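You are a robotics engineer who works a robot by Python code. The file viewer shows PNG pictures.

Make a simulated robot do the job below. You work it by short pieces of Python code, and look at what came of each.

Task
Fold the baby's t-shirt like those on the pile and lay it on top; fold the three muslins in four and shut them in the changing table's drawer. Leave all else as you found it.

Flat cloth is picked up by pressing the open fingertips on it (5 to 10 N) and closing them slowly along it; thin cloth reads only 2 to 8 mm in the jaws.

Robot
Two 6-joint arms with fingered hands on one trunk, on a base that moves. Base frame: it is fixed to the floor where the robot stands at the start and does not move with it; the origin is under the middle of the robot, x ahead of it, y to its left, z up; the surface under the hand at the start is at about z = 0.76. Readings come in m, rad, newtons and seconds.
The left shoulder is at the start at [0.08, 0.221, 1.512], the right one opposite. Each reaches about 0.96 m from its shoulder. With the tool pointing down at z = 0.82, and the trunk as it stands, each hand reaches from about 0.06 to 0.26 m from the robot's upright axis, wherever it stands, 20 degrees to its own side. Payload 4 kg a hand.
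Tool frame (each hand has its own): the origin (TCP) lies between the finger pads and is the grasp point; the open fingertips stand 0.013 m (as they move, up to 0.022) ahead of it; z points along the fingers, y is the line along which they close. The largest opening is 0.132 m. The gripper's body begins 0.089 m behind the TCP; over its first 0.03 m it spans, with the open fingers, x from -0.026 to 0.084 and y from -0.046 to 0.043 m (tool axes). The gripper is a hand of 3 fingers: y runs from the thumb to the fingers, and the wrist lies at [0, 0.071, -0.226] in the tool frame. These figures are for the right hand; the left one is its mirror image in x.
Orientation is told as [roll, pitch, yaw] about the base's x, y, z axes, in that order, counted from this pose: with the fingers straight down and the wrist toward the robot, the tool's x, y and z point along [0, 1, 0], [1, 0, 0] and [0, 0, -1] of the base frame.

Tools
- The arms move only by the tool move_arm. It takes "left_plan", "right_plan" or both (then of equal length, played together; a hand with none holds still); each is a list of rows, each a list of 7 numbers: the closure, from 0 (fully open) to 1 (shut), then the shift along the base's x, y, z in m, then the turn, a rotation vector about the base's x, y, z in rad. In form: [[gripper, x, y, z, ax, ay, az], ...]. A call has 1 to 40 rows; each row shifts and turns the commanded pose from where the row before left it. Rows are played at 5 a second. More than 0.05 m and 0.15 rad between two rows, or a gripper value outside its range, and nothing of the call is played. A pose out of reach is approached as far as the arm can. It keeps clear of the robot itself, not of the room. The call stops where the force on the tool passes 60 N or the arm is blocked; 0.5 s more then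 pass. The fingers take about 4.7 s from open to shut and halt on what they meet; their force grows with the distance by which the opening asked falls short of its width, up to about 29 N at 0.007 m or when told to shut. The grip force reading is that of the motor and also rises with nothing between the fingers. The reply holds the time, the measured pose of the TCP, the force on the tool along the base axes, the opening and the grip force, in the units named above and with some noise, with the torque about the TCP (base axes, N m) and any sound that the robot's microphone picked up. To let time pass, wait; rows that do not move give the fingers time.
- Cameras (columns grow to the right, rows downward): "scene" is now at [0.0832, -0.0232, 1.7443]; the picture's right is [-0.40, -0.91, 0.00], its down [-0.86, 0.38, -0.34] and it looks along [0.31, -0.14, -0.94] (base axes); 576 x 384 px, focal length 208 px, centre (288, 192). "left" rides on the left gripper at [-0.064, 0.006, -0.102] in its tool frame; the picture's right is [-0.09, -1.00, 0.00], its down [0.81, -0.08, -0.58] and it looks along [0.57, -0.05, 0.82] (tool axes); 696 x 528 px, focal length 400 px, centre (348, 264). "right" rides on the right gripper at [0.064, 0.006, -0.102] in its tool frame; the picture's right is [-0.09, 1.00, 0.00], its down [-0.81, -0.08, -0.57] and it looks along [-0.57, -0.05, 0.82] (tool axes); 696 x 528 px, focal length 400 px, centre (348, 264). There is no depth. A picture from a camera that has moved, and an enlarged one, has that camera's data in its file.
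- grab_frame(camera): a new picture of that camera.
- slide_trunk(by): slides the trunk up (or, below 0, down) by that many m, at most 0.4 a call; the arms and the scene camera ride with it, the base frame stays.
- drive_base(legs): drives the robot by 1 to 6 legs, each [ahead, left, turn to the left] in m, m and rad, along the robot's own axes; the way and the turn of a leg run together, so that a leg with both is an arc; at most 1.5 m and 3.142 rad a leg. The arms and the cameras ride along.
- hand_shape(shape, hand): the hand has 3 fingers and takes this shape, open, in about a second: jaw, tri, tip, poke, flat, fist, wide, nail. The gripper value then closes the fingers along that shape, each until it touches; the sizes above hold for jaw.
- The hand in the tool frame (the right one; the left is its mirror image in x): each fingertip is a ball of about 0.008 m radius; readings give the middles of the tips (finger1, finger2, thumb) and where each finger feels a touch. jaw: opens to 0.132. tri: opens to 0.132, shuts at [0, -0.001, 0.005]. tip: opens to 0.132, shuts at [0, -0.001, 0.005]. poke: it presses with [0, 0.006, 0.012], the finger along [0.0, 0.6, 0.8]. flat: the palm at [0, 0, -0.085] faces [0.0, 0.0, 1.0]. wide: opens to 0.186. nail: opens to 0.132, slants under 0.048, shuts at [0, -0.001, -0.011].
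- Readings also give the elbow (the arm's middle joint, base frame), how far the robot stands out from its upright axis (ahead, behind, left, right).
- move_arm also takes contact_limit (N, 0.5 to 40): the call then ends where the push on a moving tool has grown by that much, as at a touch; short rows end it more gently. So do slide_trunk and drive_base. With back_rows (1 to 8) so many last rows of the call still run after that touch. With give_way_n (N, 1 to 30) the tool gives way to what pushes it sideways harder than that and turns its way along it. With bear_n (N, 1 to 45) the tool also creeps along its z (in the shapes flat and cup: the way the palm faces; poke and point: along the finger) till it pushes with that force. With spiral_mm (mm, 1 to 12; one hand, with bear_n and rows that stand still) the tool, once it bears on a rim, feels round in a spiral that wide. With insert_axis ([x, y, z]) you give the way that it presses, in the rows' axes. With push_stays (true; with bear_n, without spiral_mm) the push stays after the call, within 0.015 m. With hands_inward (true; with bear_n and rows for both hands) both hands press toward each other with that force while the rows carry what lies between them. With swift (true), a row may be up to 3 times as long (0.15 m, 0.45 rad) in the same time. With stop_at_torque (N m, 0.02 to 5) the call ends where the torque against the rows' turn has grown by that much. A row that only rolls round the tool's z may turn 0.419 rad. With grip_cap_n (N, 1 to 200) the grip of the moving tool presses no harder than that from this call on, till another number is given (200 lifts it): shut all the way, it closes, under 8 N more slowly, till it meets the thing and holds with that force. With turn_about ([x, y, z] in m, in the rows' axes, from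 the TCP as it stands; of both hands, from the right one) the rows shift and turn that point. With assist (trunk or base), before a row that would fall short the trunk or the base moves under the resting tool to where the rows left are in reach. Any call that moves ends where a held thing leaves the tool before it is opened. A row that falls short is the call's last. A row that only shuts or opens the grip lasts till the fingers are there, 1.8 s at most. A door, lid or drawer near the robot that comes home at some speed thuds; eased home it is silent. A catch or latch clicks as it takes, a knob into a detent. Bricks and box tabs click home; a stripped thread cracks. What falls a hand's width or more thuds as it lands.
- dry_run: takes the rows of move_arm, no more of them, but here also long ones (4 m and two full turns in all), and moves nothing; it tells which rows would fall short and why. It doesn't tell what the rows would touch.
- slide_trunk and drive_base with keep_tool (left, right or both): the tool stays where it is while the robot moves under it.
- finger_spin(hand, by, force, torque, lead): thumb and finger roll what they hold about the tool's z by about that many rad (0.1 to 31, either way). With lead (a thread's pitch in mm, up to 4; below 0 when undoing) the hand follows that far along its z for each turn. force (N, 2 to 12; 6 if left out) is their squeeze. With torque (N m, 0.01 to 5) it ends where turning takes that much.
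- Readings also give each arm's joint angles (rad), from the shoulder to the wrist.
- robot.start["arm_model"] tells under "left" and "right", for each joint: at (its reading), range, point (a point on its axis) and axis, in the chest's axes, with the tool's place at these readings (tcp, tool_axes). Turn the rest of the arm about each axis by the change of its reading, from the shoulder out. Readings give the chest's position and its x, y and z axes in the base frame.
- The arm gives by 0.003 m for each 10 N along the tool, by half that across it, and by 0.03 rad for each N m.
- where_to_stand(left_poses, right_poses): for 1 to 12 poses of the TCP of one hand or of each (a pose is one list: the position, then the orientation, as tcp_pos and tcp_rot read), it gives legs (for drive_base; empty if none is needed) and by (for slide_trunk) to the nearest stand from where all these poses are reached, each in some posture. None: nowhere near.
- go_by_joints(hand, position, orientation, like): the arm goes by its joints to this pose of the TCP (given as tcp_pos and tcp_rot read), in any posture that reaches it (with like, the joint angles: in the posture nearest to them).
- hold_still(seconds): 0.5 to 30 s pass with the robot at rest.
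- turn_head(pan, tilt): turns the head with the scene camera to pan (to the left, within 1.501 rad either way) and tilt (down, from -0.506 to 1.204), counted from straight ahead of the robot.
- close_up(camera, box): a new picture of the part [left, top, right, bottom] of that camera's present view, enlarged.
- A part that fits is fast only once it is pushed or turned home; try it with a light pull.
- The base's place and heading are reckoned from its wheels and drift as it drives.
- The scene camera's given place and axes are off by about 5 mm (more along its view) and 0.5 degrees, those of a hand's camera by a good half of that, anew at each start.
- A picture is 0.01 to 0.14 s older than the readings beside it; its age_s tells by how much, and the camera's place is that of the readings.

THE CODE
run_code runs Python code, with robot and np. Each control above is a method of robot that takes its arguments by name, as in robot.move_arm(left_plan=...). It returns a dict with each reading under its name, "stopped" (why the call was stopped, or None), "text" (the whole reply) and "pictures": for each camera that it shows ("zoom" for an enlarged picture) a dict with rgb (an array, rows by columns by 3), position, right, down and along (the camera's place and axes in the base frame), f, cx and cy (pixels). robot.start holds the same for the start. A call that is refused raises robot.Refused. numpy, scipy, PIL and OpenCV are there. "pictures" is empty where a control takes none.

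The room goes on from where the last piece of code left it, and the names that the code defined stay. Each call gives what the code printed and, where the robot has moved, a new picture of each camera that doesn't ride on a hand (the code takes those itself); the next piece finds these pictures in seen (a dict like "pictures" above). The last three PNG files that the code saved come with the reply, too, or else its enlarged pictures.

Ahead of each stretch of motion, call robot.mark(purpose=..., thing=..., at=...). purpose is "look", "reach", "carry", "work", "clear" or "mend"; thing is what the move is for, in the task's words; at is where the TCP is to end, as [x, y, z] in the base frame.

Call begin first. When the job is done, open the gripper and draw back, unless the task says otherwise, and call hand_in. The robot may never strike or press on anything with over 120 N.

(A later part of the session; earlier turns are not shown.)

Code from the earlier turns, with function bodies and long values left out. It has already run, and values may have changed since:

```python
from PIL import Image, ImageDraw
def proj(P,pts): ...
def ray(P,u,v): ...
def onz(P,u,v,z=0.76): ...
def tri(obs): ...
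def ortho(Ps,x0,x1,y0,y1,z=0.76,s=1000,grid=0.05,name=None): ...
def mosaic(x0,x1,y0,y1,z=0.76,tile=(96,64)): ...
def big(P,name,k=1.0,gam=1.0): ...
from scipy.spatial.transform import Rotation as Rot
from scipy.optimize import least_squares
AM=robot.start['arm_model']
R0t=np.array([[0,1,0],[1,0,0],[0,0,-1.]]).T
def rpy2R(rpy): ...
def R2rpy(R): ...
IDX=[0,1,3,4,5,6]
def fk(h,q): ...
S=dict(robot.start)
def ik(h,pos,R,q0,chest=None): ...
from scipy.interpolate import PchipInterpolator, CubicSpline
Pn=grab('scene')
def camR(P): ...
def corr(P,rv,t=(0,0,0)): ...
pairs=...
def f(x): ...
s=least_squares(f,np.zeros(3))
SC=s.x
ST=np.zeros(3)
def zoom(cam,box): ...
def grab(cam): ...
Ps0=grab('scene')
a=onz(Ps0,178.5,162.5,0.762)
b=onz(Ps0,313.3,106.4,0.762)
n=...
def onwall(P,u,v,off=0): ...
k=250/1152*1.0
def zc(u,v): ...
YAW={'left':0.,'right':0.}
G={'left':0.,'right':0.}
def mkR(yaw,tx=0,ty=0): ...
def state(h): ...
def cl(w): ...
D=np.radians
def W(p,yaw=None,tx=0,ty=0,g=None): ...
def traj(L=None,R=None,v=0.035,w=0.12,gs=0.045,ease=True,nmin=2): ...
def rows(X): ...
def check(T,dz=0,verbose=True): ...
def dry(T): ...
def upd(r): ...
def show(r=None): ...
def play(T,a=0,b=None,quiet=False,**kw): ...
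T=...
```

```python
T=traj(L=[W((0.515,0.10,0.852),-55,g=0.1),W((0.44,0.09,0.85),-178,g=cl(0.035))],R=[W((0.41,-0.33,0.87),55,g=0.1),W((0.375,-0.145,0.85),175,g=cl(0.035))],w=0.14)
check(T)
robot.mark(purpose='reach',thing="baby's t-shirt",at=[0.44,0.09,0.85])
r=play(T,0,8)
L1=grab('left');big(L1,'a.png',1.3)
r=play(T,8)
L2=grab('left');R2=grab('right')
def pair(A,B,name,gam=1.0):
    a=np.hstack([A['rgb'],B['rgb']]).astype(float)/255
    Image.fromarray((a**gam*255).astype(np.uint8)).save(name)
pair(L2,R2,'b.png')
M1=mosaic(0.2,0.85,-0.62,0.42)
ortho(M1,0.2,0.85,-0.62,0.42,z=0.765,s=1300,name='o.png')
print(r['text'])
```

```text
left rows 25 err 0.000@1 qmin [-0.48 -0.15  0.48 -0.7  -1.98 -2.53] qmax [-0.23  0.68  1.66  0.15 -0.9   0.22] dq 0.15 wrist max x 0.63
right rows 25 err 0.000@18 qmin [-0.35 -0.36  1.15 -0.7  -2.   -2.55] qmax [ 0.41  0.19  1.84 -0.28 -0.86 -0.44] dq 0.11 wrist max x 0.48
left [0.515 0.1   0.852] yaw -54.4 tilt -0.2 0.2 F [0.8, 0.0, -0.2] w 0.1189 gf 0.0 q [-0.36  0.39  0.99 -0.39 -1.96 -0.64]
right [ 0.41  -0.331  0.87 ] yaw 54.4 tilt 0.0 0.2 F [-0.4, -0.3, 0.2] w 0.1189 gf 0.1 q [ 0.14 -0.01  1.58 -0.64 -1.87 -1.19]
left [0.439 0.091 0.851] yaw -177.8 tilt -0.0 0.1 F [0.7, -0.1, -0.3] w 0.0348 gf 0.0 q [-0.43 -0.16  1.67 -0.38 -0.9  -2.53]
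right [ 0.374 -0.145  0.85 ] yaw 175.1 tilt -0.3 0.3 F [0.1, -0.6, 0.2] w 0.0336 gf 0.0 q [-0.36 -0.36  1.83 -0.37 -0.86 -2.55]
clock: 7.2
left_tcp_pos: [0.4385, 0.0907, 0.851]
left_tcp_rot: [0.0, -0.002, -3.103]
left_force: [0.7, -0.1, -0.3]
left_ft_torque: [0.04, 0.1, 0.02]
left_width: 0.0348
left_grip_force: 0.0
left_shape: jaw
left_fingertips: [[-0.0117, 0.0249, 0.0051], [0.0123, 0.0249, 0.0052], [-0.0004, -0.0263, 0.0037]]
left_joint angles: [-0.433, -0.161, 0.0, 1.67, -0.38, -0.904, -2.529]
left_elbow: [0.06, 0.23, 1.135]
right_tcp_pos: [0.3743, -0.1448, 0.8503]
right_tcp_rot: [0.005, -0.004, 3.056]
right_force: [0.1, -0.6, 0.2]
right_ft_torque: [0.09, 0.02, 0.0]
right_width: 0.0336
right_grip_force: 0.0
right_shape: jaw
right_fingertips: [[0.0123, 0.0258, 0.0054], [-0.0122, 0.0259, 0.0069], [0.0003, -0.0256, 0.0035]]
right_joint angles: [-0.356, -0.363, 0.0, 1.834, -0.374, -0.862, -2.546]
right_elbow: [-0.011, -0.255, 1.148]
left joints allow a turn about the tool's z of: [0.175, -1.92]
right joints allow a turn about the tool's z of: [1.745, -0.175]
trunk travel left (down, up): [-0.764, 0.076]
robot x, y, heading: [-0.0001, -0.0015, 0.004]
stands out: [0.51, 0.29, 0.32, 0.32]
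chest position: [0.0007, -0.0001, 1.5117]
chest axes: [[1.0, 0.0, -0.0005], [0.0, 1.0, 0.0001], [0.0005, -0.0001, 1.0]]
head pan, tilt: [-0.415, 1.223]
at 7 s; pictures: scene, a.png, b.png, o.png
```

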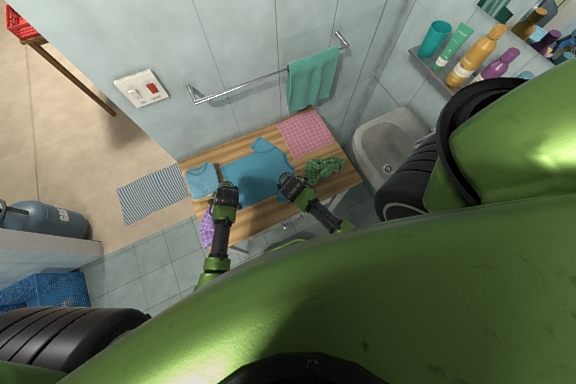

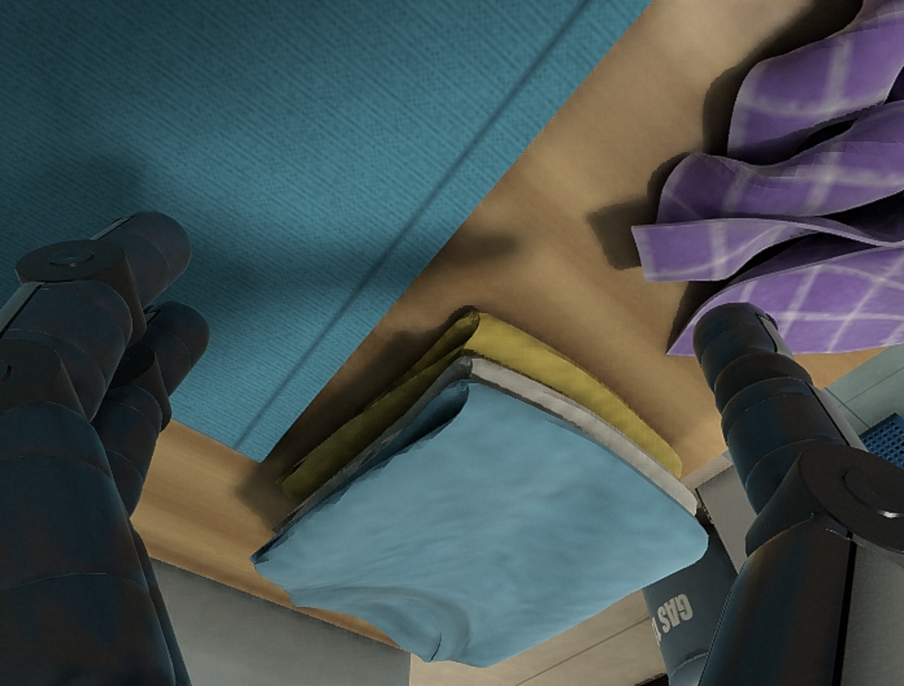

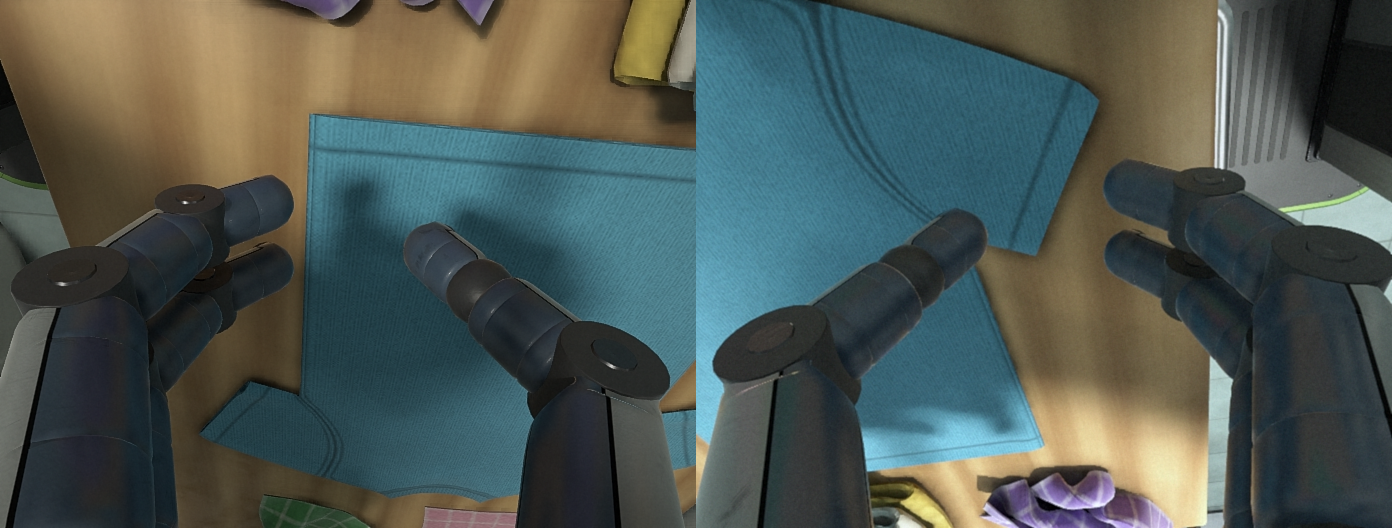

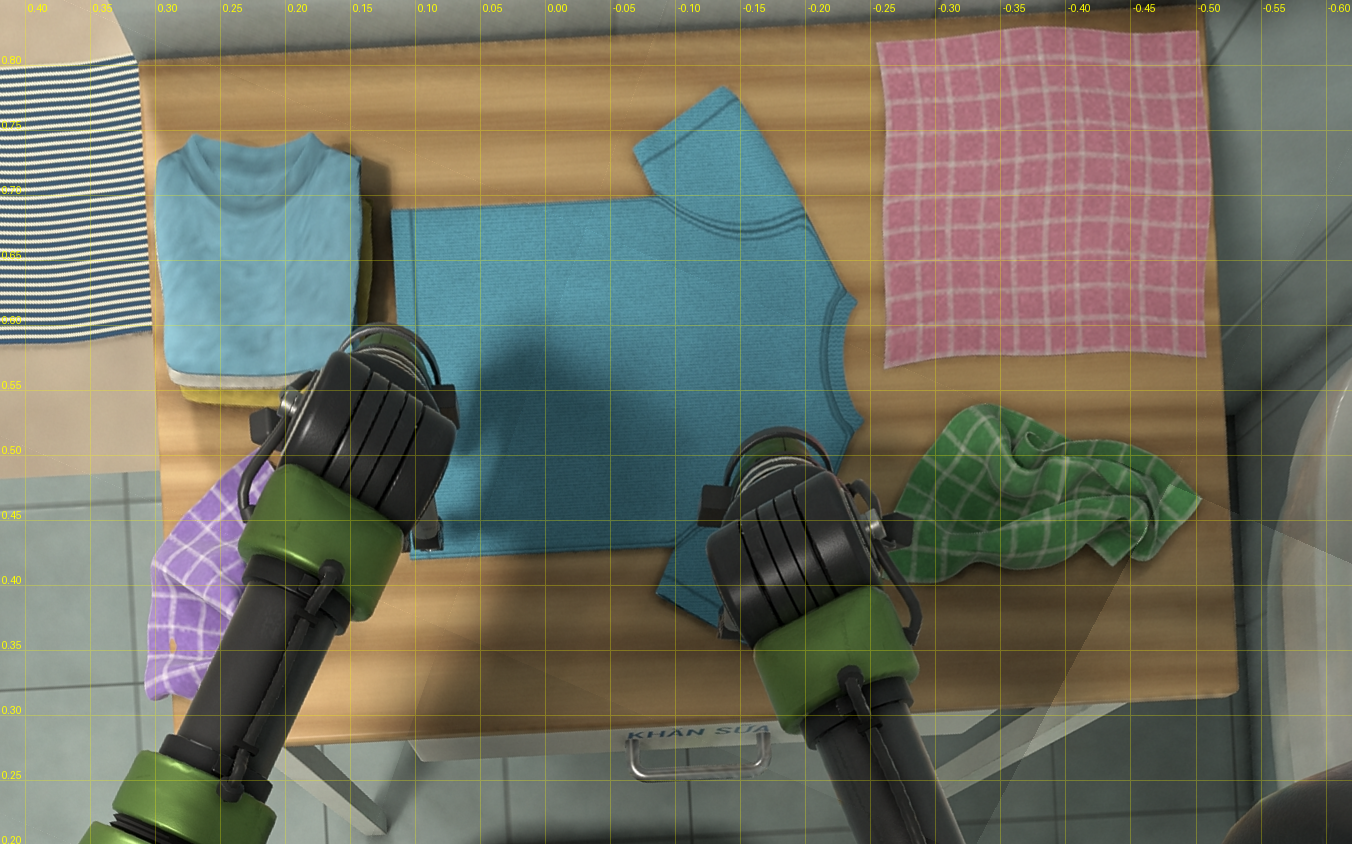

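```python
print(tri([(L2,310.5,114),(R2,348,446)]))
print(tri([(L2,201,434),(R2,404,101)]))
print(tri([(L2,248,382),(R2,339,256)]))
print(tri([(L1,260/1.3,463/1.3),(L2,695,150)]))
# pile top collar tips
Ps1=M1[0]
def o2w(u,v,x1=0.85,y1=0.42,s=1300,z=0.765): return np.array([x1-v/s,y1-u/s,z])
def obs(P,p): 
    uv,_=proj(P,p);return (P,uv[0],uv[1])
print('collar tip',tri([obs(Ps1,o2w(311,132)),(L1,293/1.3,604/1.3)]))
print('collar tip2',tri([obs(Ps1,o2w(193,133)),(L1,430/1.3,661/1.3)]))
print('corner',tri([obs(Ps1,o2w(361,157)),(L1,252/1.3,560/1.3)]))
ortho([R2],0.3,0.62,-0.3,0.15,z=0.765,s=2000,name='or.png',grid=0.02)
ortho([L2],0.3,0.62,-0.3,0.15,z=0.765,s=2000,name='ol.png',grid=0.02)
big(zoom('left',[270,80,430,200]),'a.png',1.2)
```

```text
(array([0.419, 0.103, 0.764]), [np.float64(0.0011752620729143118), np.float64(0.0011752620729142819)])
(array([ 0.347, -0.162,  0.764]), [np.float64(0.003035057996908431), np.float64(0.003035057996908444)])
(array([ 0.389, -0.087,  0.767]), [np.float64(0.0008805027426759703), np.float64(0.0008805027426759784)])
(array([0.6  , 0.107, 0.807]), [np.float64(0.027767739550321215), np.float64(0.02776773955032132)])
collar tip (array([0.718, 0.169, 0.811]), [np.float64(0.0020537757068124526), np.float64(0.0020537757068122865)])
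collar tip2 (array([0.715, 0.256, 0.814]), [np.float64(0.0008172163321434219), np.float64(0.0008172163321434031)])
corner (array([0.7  , 0.134, 0.81 ]), [np.float64(0.0006780666477803248), np.float64(0.0006780666477803203)])
at 7 s; pictures: or.png, ol.png, a.png
```

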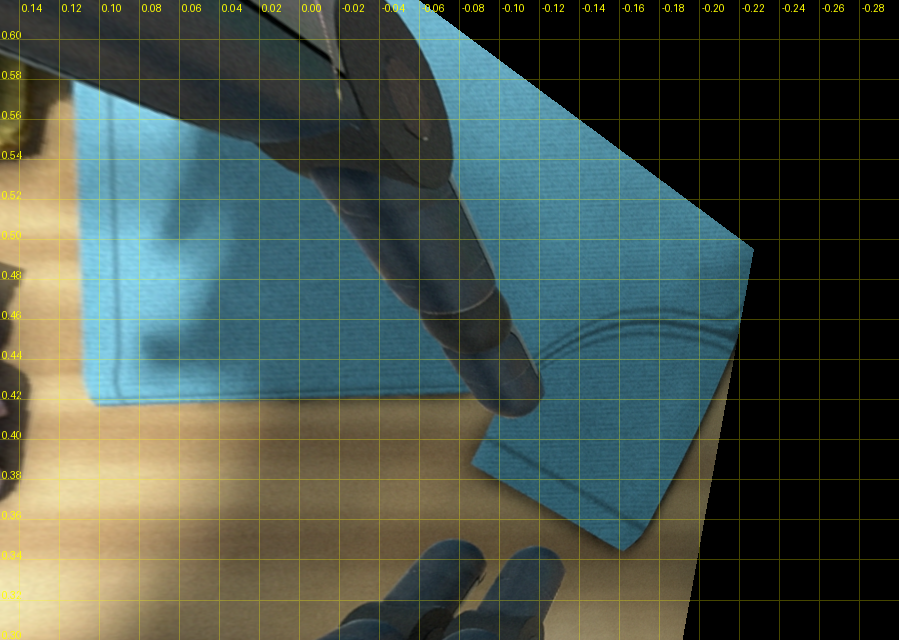

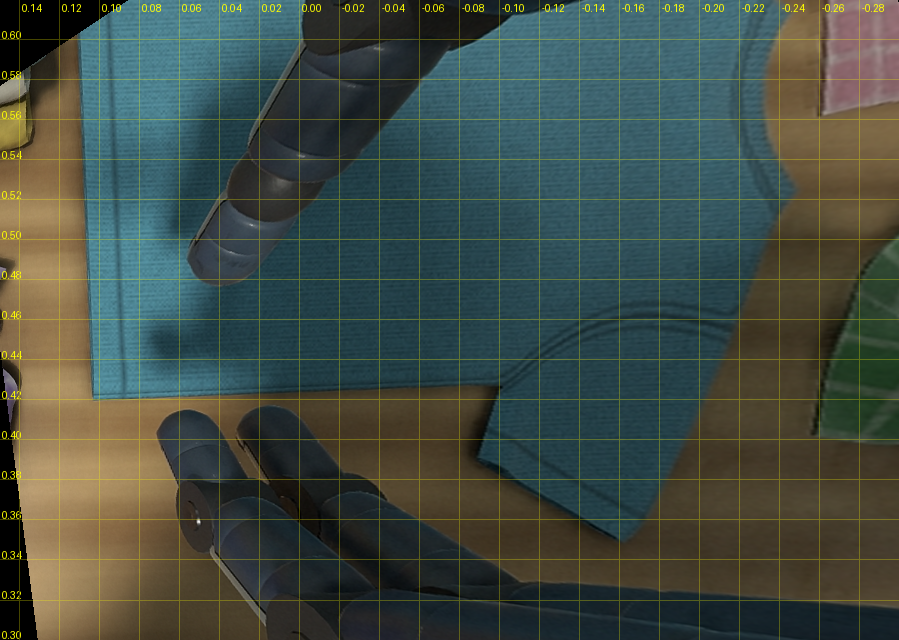

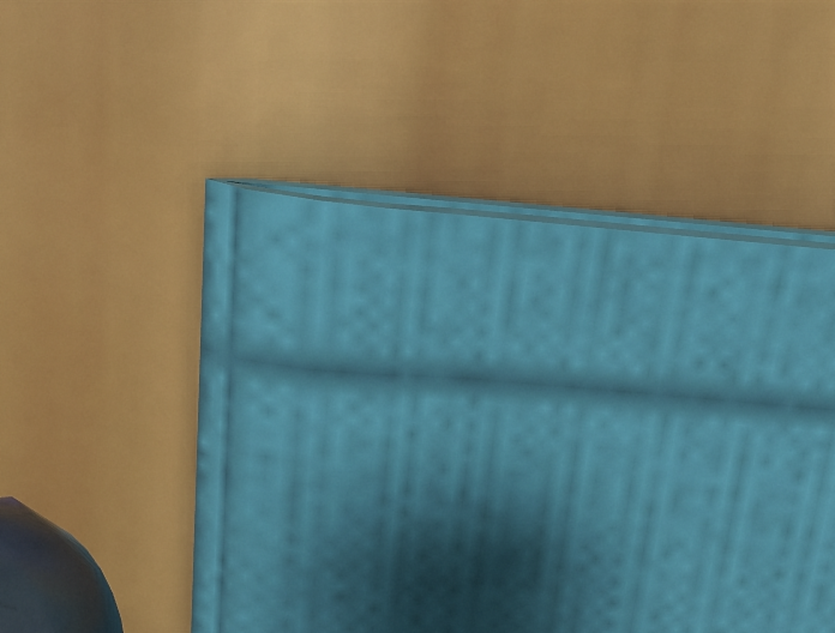

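```python
ZT=0.762
SO=np.array([0.5545,0.110]);SA=D(2.6)
def sh(u,v,z): return np.r_[SO+u*np.array([np.cos(SA),np.sin(SA)])+v*np.array([np.sin(SA),-np.cos(SA)]),z]
def unsh(p): d=np.array(p[:2])-SO;return np.array([d@[np.cos(SA),np.sin(SA)],d@[np.sin(SA),-np.cos(SA)]])
def tips(h):
    R=rpy2R(S[h+'_tcp_rot']);return np.array(S[h+'_tcp_pos'])+np.array(S[h+'_fingertips'])@R.T
def annot(P,h,z=ZT+0.002):
    I=Image.fromarray(P['rgb'].copy());d=ImageDraw.Draw(I)
    for t in tips(h):
        (u,v),_=proj(P,t);d.ellipse([u-2,v-2,u+2,v+2],fill=(255,0,0))
        (u,v),_=proj(P,[t[0],t[1],z]);d.ellipse([u-2,v-2,u+2,v+2],fill=(255,255,0))
    Q=dict(P);Q['rgb']=np.array(I);return Q
def hands(name='b.png',gam=0.8,an=False):
    global PL,PR
    PL=grab('left');PR=grab('right')
    pair(annot(PL,'left') if an else PL,annot(PR,'right') if an else PR,name,gam)
T=traj(L=[W((0.441,0.082,0.786),-177.4,g=cl(0.031))],R=[W((0.381,-0.159,0.786),182.6,g=cl(0.035))],v=0.02)
robot.mark(purpose='reach',thing="baby's t-shirt",at=[0.441,0.082,0.786])
r=play(T)
hands(an=True);print(tips('left'),tips('right'))
```

```text
left [0.441 0.082 0.786] yaw -177.8 tilt 0.0 0.0 F [0.2, 0.1, 0.1] w 0.0316 gf 0.1 q [-0.46 -0.1   1.41 -0.47 -0.74 -2.39]
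right [ 0.381 -0.159  0.786] yaw 182.6 tilt 0.3 -0.1 F [-0.4, -0.3, 0.1] w 0.0336 gf 0.1 q [-0.25 -0.32  1.6  -0.22 -0.61 -2.8 ]
[[0.416 0.093 0.781]
 [0.418 0.069 0.781]
 [0.466 0.082 0.782]] [[ 0.356 -0.172  0.78 ]
 [ 0.355 -0.148  0.779]
 [ 0.407 -0.158  0.782]]
at 9 s; pictures: scene, b.png
```

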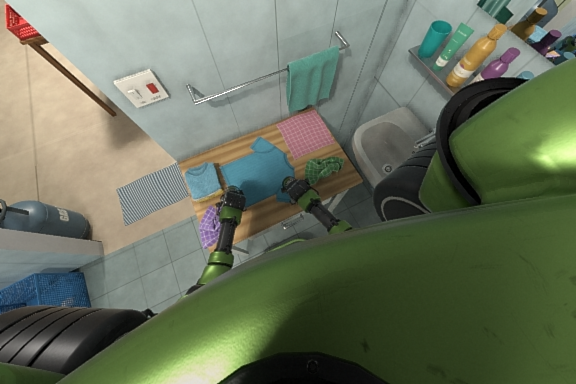

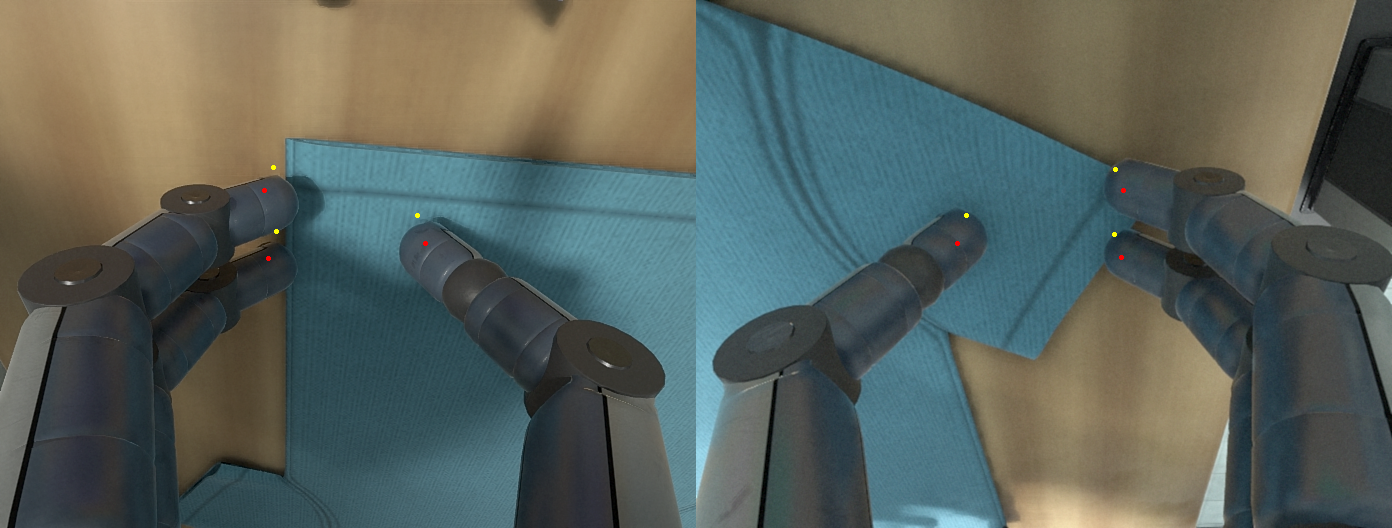

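```python
HC={'left':np.array([-0.0016,-0.0028,0]),'right':np.array([-0.0016,0.0019,0])}
def fixcam(P,cam): return corr(P,SC,ST) if cam=='scene' else corr(P,np.zeros(3),HC[cam])
def zoom(cam,box): return fixcam(robot.close_up(camera=cam,box=[int(b) for b in box])['pictures']['zoom'],cam)
def grab(cam): return fixcam(robot.grab_frame(camera=cam)['pictures'][cam],cam)
def pinch(hs,shift=None,n=6,wait=5,bear=6,tail=2,**kw):
    # shift: dict hand-> xy shift spread over the closing
    pl={}
    for h in hs:
        g0=G[h];sft=np.array((shift or {}).get(h,(0,0)),float)/n
        pl[h+'_plan']=[[g0,0,0,0,0,0,0]]*wait+[[g0+(1-g0)*(i+1)/n,float(sft[0]),float(sft[1]),0,0,0,0] for i in range(n)]+[[1,0,0,0,0,0,0]]*tail
        G[h]=1.0
    r=robot.move_arm(bear_n=bear,**pl,**kw);upd(r);show(r);return r
robot.mark(purpose='reach',thing="baby's t-shirt",at=[0.45,0.082,0.776])
r=pinch(['left','right'],shift={'left':(0.012,0),'right':(0.012,0)},n=8,wait=6)
print(r['text'])
hands(an=True)
```

```text
left [0.453 0.082 0.772] yaw -177.8 tilt -0.1 -0.0 F [-1.4, -0.5, 5.9] w 0.0096 gf 28.6 q [-0.44 -0.05  1.32 -0.48 -0.69 -2.38]
right [ 0.393 -0.159  0.772] yaw 182.6 tilt 0.3 -0.2 F [-2.7, -0.1, 5.8] w 0.0093 gf 29.3 q [-0.23 -0.27  1.53 -0.22 -0.57 -2.81]
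clock: 12.3
left_tcp_pos: [0.4528, 0.0817, 0.7718]
left_tcp_rot: [0.002, 0.0, -3.103]
left_force: [-1.4, -0.5, 5.9]
left_mean force: [-1.53, -0.33, 6.04]
left_ft_torque: [-0.02, 0.07, -0.02]
left_width: 0.0096
left_grip_force: 28.6
left_shape: jaw
left_fingertips: [[-0.0117, 0.0066, 0.0032], [0.0115, 0.0066, 0.0038], [-0.0005, -0.0017, -0.0025]]
left_joint angles: [-0.438, -0.052, 0.0, 1.321, -0.482, -0.686, -2.381]
left_elbow: [0.097, 0.213, 1.135]
right_tcp_pos: [0.3929, -0.1585, 0.7725]
right_tcp_rot: [-0.005, 0.003, -3.096]
right_force: [-2.7, -0.1, 5.8]
right_mean force: [-2.62, -0.01, 6.05]
right_ft_torque: [0.08, -0.14, 0.02]
right_width: 0.0093
right_grip_force: 29.3
right_shape: jaw
right_fingertips: [[0.012, 0.0058, 0.0033], [-0.0122, 0.0067, 0.0026], [-0.0002, -0.0038, -0.0012]]
right_joint angles: [-0.234, -0.272, 0.0, 1.527, -0.216, -0.572, -2.81]
right_elbow: [0.017, -0.236, 1.14]
left joints allow a turn about the tool's z of: [0.349, -5.76]
right joints allow a turn about the tool's z of: [5.934, 0.0]
trunk travel left (down, up): [-0.764, 0.076]
robot x, y, heading: [-0.0001, -0.0015, 0.004]
stands out: [0.51, 0.29, 0.32, 0.31]
chest position: [-0.0003, -0.0001, 1.5117]
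chest axes: [[1.0, 0.0, 0.0002], [0.0, 1.0, 0.0], [-0.0002, 0.0, 1.0]]
head pan, tilt: [-0.415, 1.223]
at 12 s; pictures: scene, b.png
```

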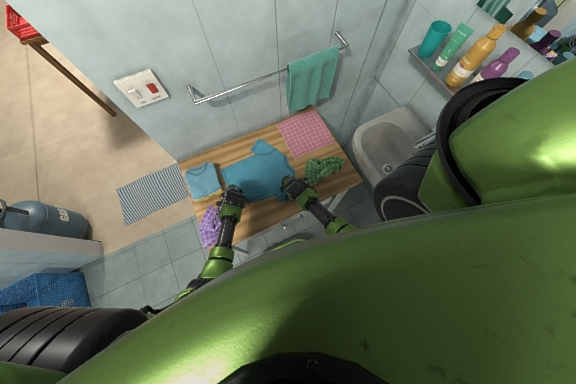

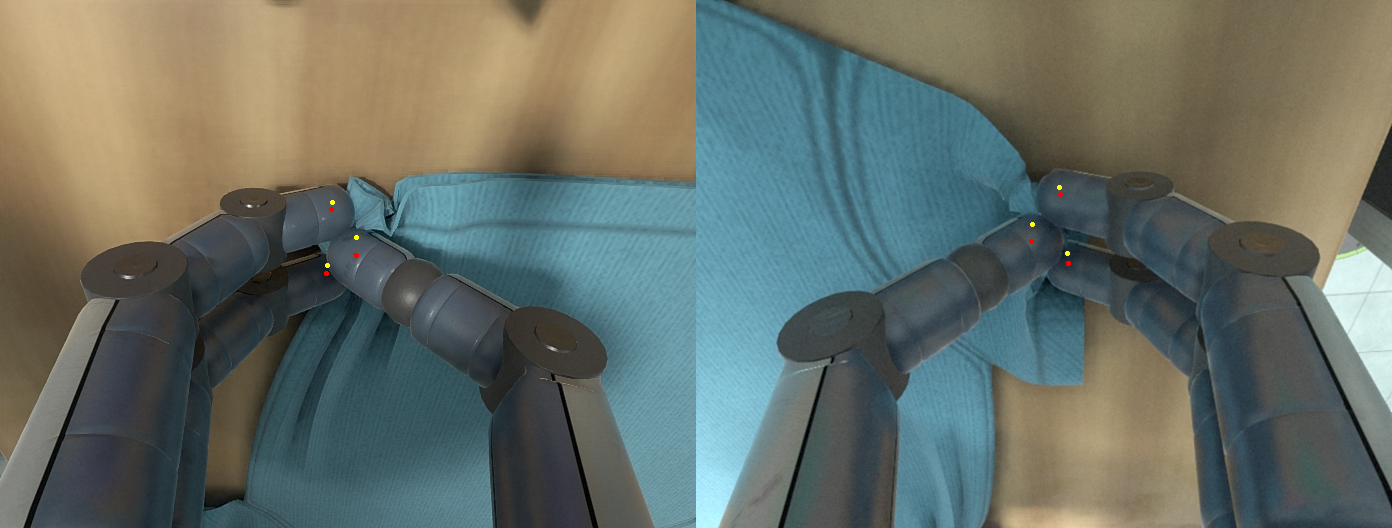

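```python
ZT=0.760
print(unsh(S['left_tcp_pos']),unsh(S['right_tcp_pos']))
T=traj(L=[W(sh(-0.098,0.024,0.785)),W(sh(-0.086,0.024,0.798),ty=12)],R=[W(sh(-0.165,0.261,0.795)),W(sh(-0.135,0.261,0.825),ty=12)],v=0.015,w=0.06)
robot.mark(purpose='work',thing="baby's t-shirt",at=list(sh(-0.055,0.024,0.785)))
r=play(T)
hands()
print(S['left_fingertips'],S['right_fingertips'])
```

```text
[-0.103  0.024] [-0.174  0.261]
left [0.47  0.082 0.795] yaw -177.5 tilt 0.3 12.0 F [0.2, -0.1, -0.2] w 0.0075 gf 29.3 q [-0.37  0.08  1.28 -0.26 -0.92 -2.62]
right [ 0.432 -0.157  0.822] yaw 182.5 tilt 0.1 12.0 F [-0.7, 0.3, -0.3] w 0.0067 gf 29.1 q [-0.18 -0.1   1.56 -0.07 -0.97 -2.98]
[[-0.0117, 0.0066, 0.0032], [0.0124, 0.006, 0.0026], [-0.0005, -0.0017, -0.0025]] [[0.012, 0.0058, 0.0033], [-0.0121, 0.0061, 0.0033], [-0.0002, -0.0038, -0.0012]]
at 14 s; pictures: scene, b.png
```

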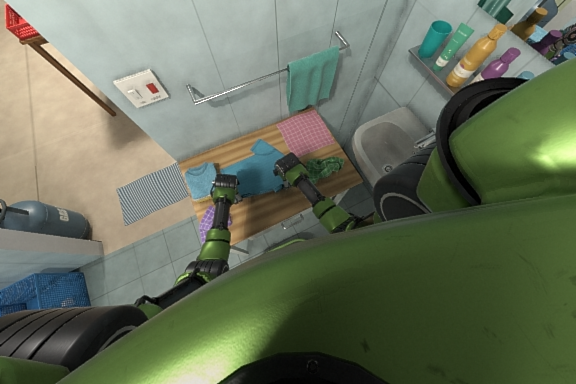

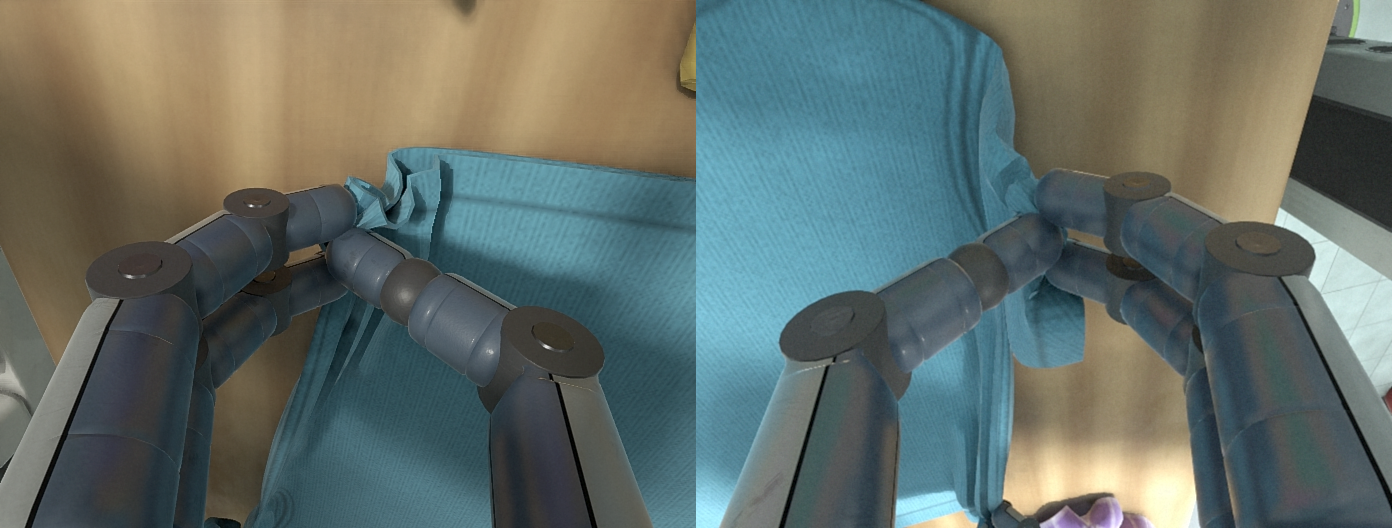

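```python
T=traj(L=[W(sh(-0.07,0.024,0.803),ty=22),W(sh(-0.048,0.024,0.797),ty=32)],R=[W(sh(-0.07,0.261,0.845),176,ty=22),W(sh(0.012,0.261,0.812),170,ty=32)],v=0.025,w=0.08)
check(T)
r=play(T)
hands()
def top(x0=0.3,x1=0.85,y0=-0.35,y1=0.35,z=0.763,s=1600,name='o.png',grid=0.05):
    global MS
    MS=mosaic(x0,x1,y0,y1,z);ortho(MS,x0,x1,y0,y1,z=z,s=s,name=name,grid=grid)
top()
```

```text
left rows 9 err 0.000@5 qmin [-0.37  0.08  0.66 -0.25 -1.07 -2.79] qmax [-0.28  0.49  1.27 -0.08 -0.92 -2.62] dq 0.11 wrist max x 0.57
right rows 9 err 0.012@9 qmin [-0.18 -0.1   0.21 -0.17 -1.18 -2.98] qmax [-0.15  0.77  1.55 -0.06 -0.85 -2.75] dq 0.48 wrist max x 0.63
left [0.508 0.084 0.797] yaw -177.5 tilt -0.2 31.9 F [-0.3, 0.1, 1.2] w 0.0064 gf 28.9 q [-0.28  0.48  0.68 -0.08 -1.03 -2.79]
right [ 0.57  -0.15   0.818] yaw 170.6 tilt -0.2 31.0 F [0.0, 0.2, 0.0] w 0.0067 gf 28.8 q [-0.15  0.76  0.22 -0.17 -0.86 -2.75]
at 17 s; pictures: scene, b.png, o.png
```

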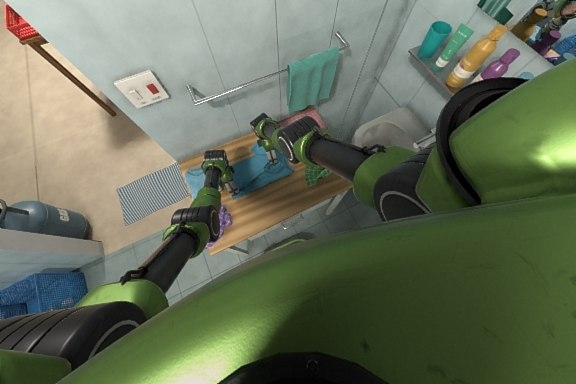

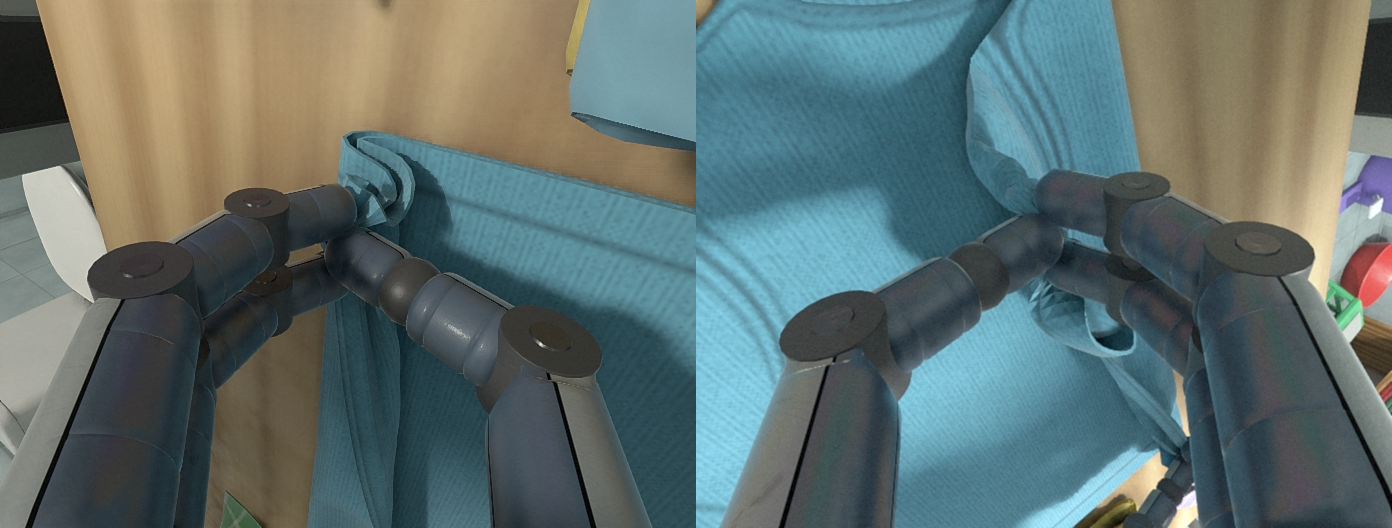

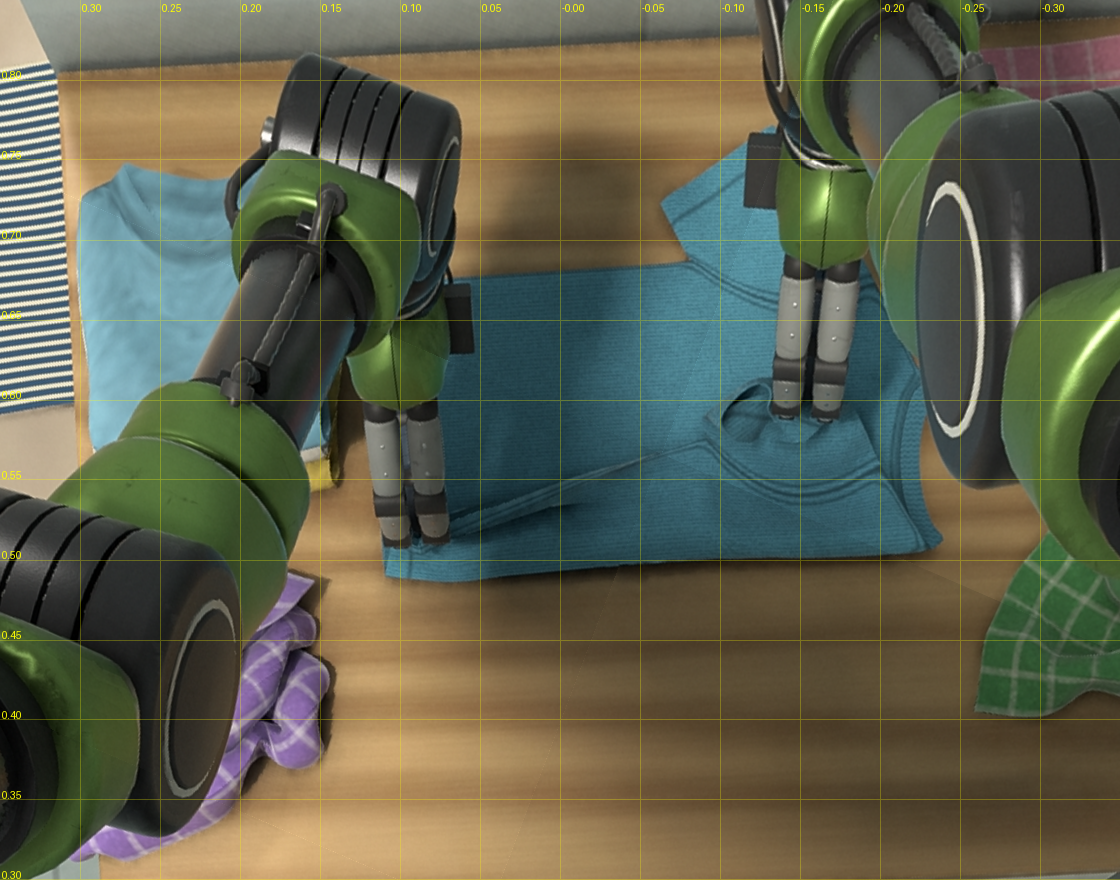

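```python
big(zoom('left',[280,110,460,290]),'a.png',1.5,0.8)
big(zoom('right',[240,100,520,400]),'c.png',1.5,0.8)
ortho([grab('left')],0.4,0.7,-0.3,0.15,z=0.763,s=2000,name='ol.png',grid=0.02)
```

```text
at 17 s; pictures: a.png, c.png, ol.png
```

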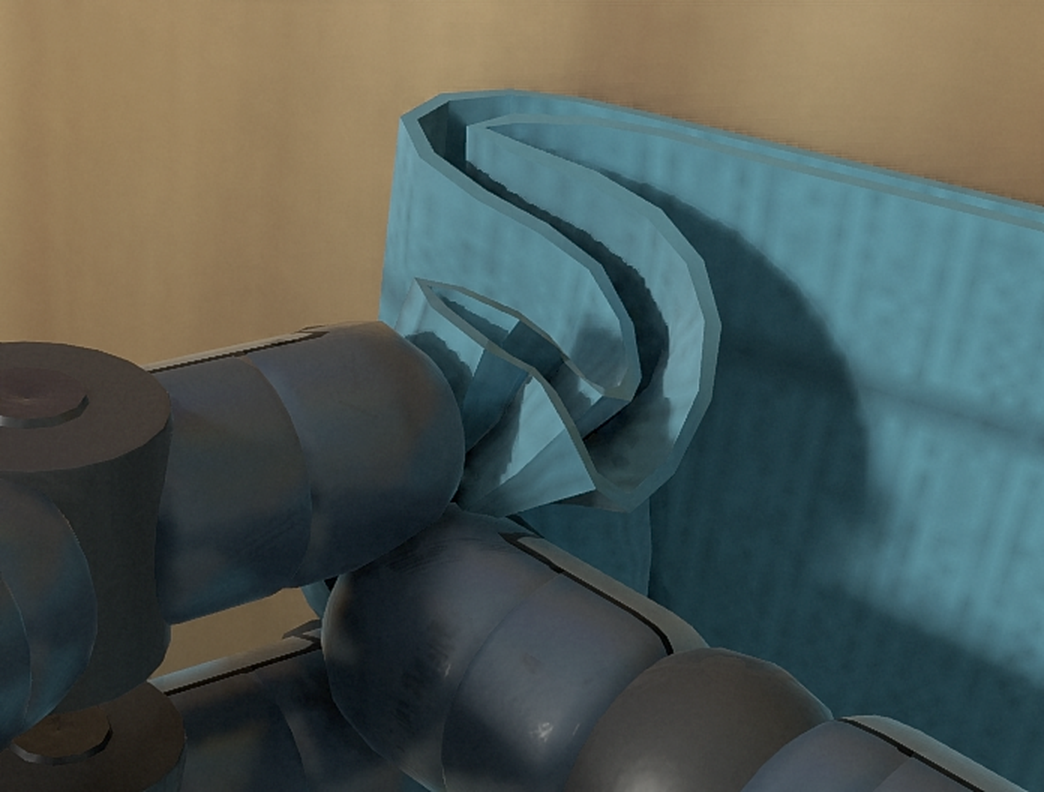

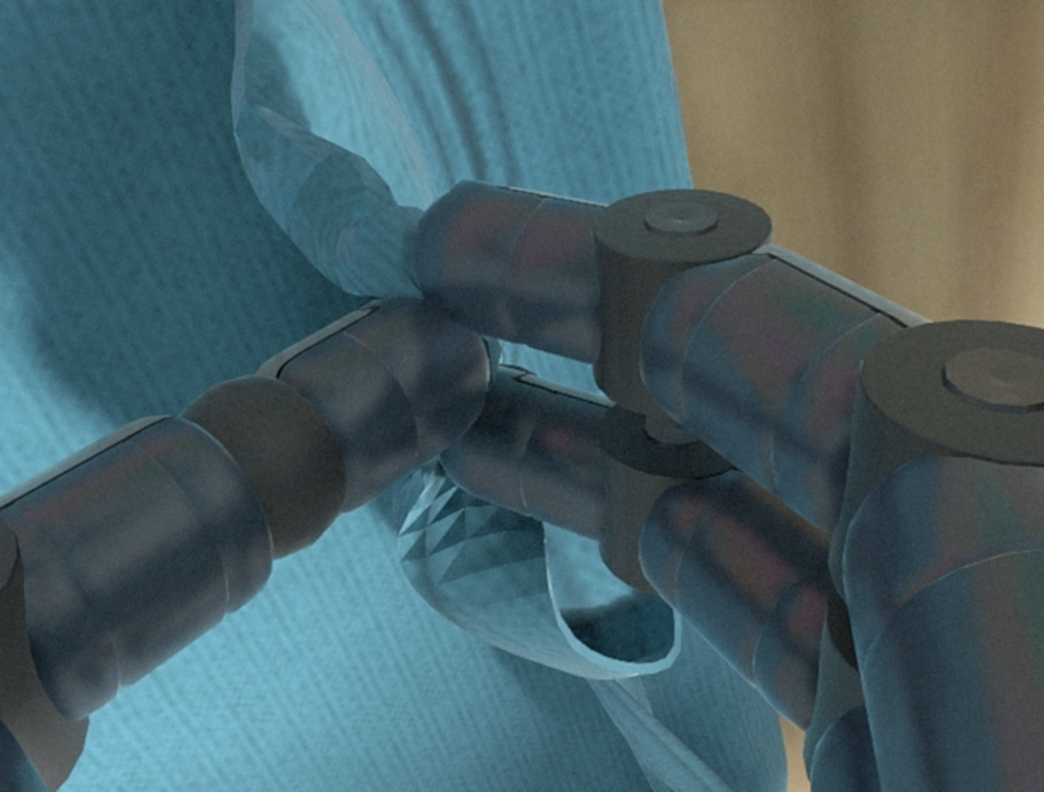

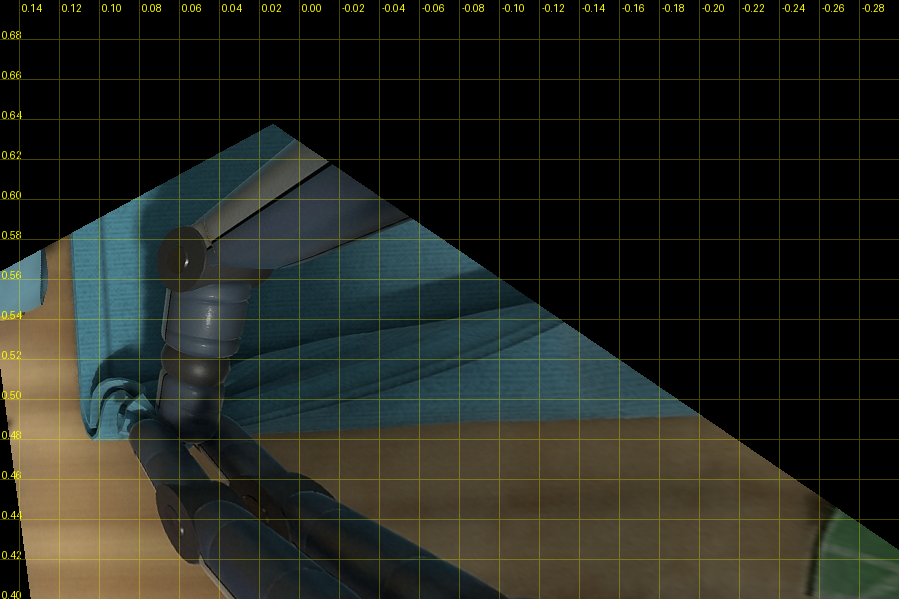

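```python
T=traj(L=[W((0.492,0.083,0.795),ty=28),W((0.492,0.083,0.787),ty=26),W((0.498,0.083,0.782),ty=24)],
       R=[W((0.545,-0.151,0.818),ty=26),W((0.553,-0.151,0.800),ty=22),W((0.568,-0.150,0.783),ty=16)],v=0.012,w=0.06)
check(T)
r=play(T)
hands('a.png')
T=traj(L=[W((0.516,0.084,0.783),ty=8,g=cl(0.018)),W((0.545,0.085,0.783),ty=0,g=cl(0.022)),W((0.57,0.086,0.80),ty=0,g=cl(0.022))],
       R=[W((0.588,-0.149,0.783),ty=4,g=cl(0.018)),W((0.622,-0.148,0.783),175,ty=-6,g=cl(0.022)),W((0.645,-0.147,0.805),175,ty=-8,g=cl(0.022))],v=0.012,w=0.08)
check(T)
```

```text
left rows 8 err 0.000@8 qmin [-0.31  0.33  0.66 -0.14 -1.05 -2.79] qmax [-0.28  0.49  0.89 -0.07 -0.96 -2.73] dq 0.09 wrist max x 0.57
right rows 8 err 0.027@4 qmin [-0.17  0.77  0.03 -0.38 -0.85 -2.75] qmax [-0.15  0.85  0.21 -0.17 -0.48 -2.51] dq 0.18 wrist max x 0.63
left [0.498 0.084 0.782] yaw -177.6 tilt -0.2 24.3 F [-0.1, 0.1, 1.4] w 0.0058 gf 29.4 q [-0.3   0.33  0.89 -0.13 -0.97 -2.74]
right [ 0.567 -0.15   0.784] yaw 170.5 tilt 0.2 16.3 F [-0.3, 0.1, 0.9] w 0.0064 gf 28.7 q [-0.17  0.41  0.78 -0.23 -0.82 -2.69]
left rows 12 err 0.000@0 qmin [-0.34  0.16  0.88 -0.41 -0.97 -2.74] qmax [-0.3   0.34  1.11 -0.13 -0.64 -2.51] dq 0.07 wrist max x 0.53
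right rows 12 err 0.000@7 qmin [-0.18  0.31  0.76 -0.47 -0.81 -2.69] qmax [-0.17  0.42  0.9  -0.23 -0.41 -2.51] dq 0.08 wrist max x 0.56
at 20 s; pictures: scene, a.png
```

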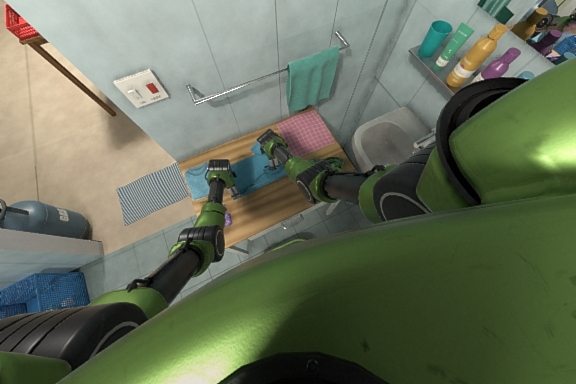

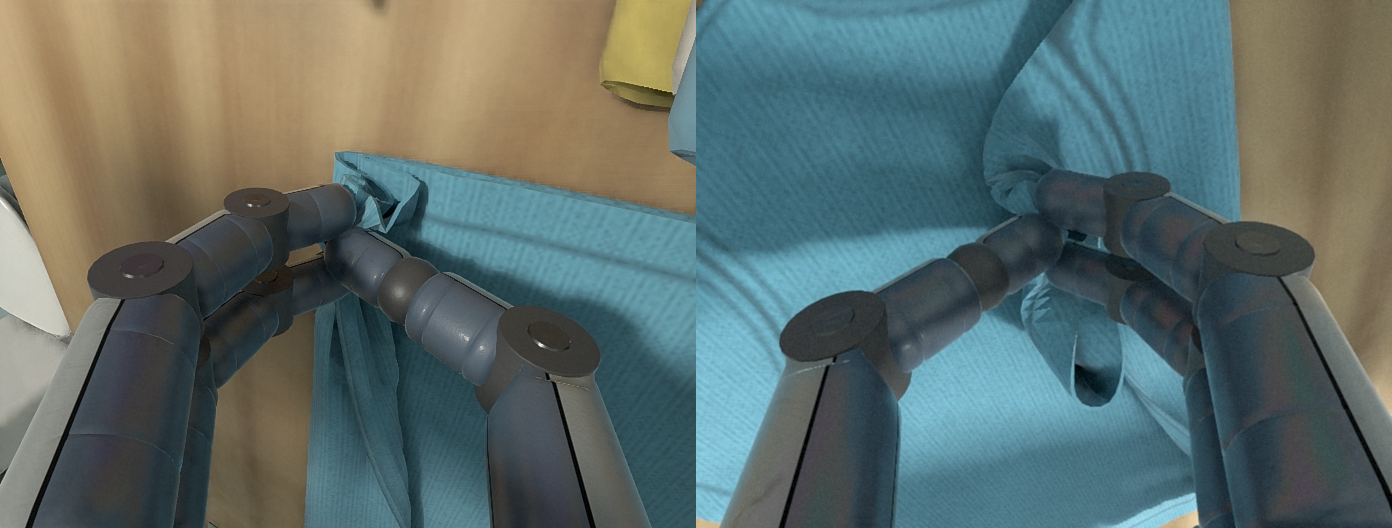

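```python
print(S['chest position'])
T=traj(L=[W((0.503,0.084,0.783),ty=18,g=cl(0.018)),W((0.522,0.084,0.783),ty=5,g=cl(0.02)),W((0.548,0.085,0.783),ty=0,g=cl(0.022)),W((0.575,0.086,0.81),ty=0,g=cl(0.025))],
       R=[W((0.573,-0.150,0.784),ty=12,g=cl(0.018)),W((0.595,-0.149,0.783),ty=2,g=cl(0.02)),W((0.625,-0.148,0.783),175,ty=-5,g=cl(0.022)),W((0.65,-0.147,0.81),175,ty=-5,g=cl(0.025))],v=0.012,w=0.08)
check(T)
robot.mark(purpose='clear',thing="baby's t-shirt",at=[0.575,0.086,0.81])
r=play(T)
hands('a.png');top()
```

```text
[0.0022, -0.0001, 1.5116]
left rows 14 err 0.000@0 qmin [-0.34  0.16  0.88 -0.41 -0.97 -2.74] qmax [-0.3   0.34  1.12 -0.13 -0.63 -2.51] dq 0.07 wrist max x 0.53
right rows 14 err 0.000@9 qmin [-0.18  0.32  0.76 -0.43 -0.81 -2.69] qmax [-0.16  0.42  0.89 -0.23 -0.43 -2.53] dq 0.08 wrist max x 0.56
left [0.576 0.086 0.81 ] yaw -177.5 tilt 0.2 -0.1 F [0.8, 0.0, -0.2] w 0.022 gf 0.0 q [-0.32  0.23  1.1  -0.37 -0.7  -2.57]
right [ 0.65  -0.147  0.809] yaw 174.8 tilt -0.1 -5.0 F [-0.5, 0.3, -0.4] w 0.0226 gf 0.1 q [-0.17  0.38  0.85 -0.38 -0.49 -2.62]
at 24 s; pictures: scene, a.png, o.png
```

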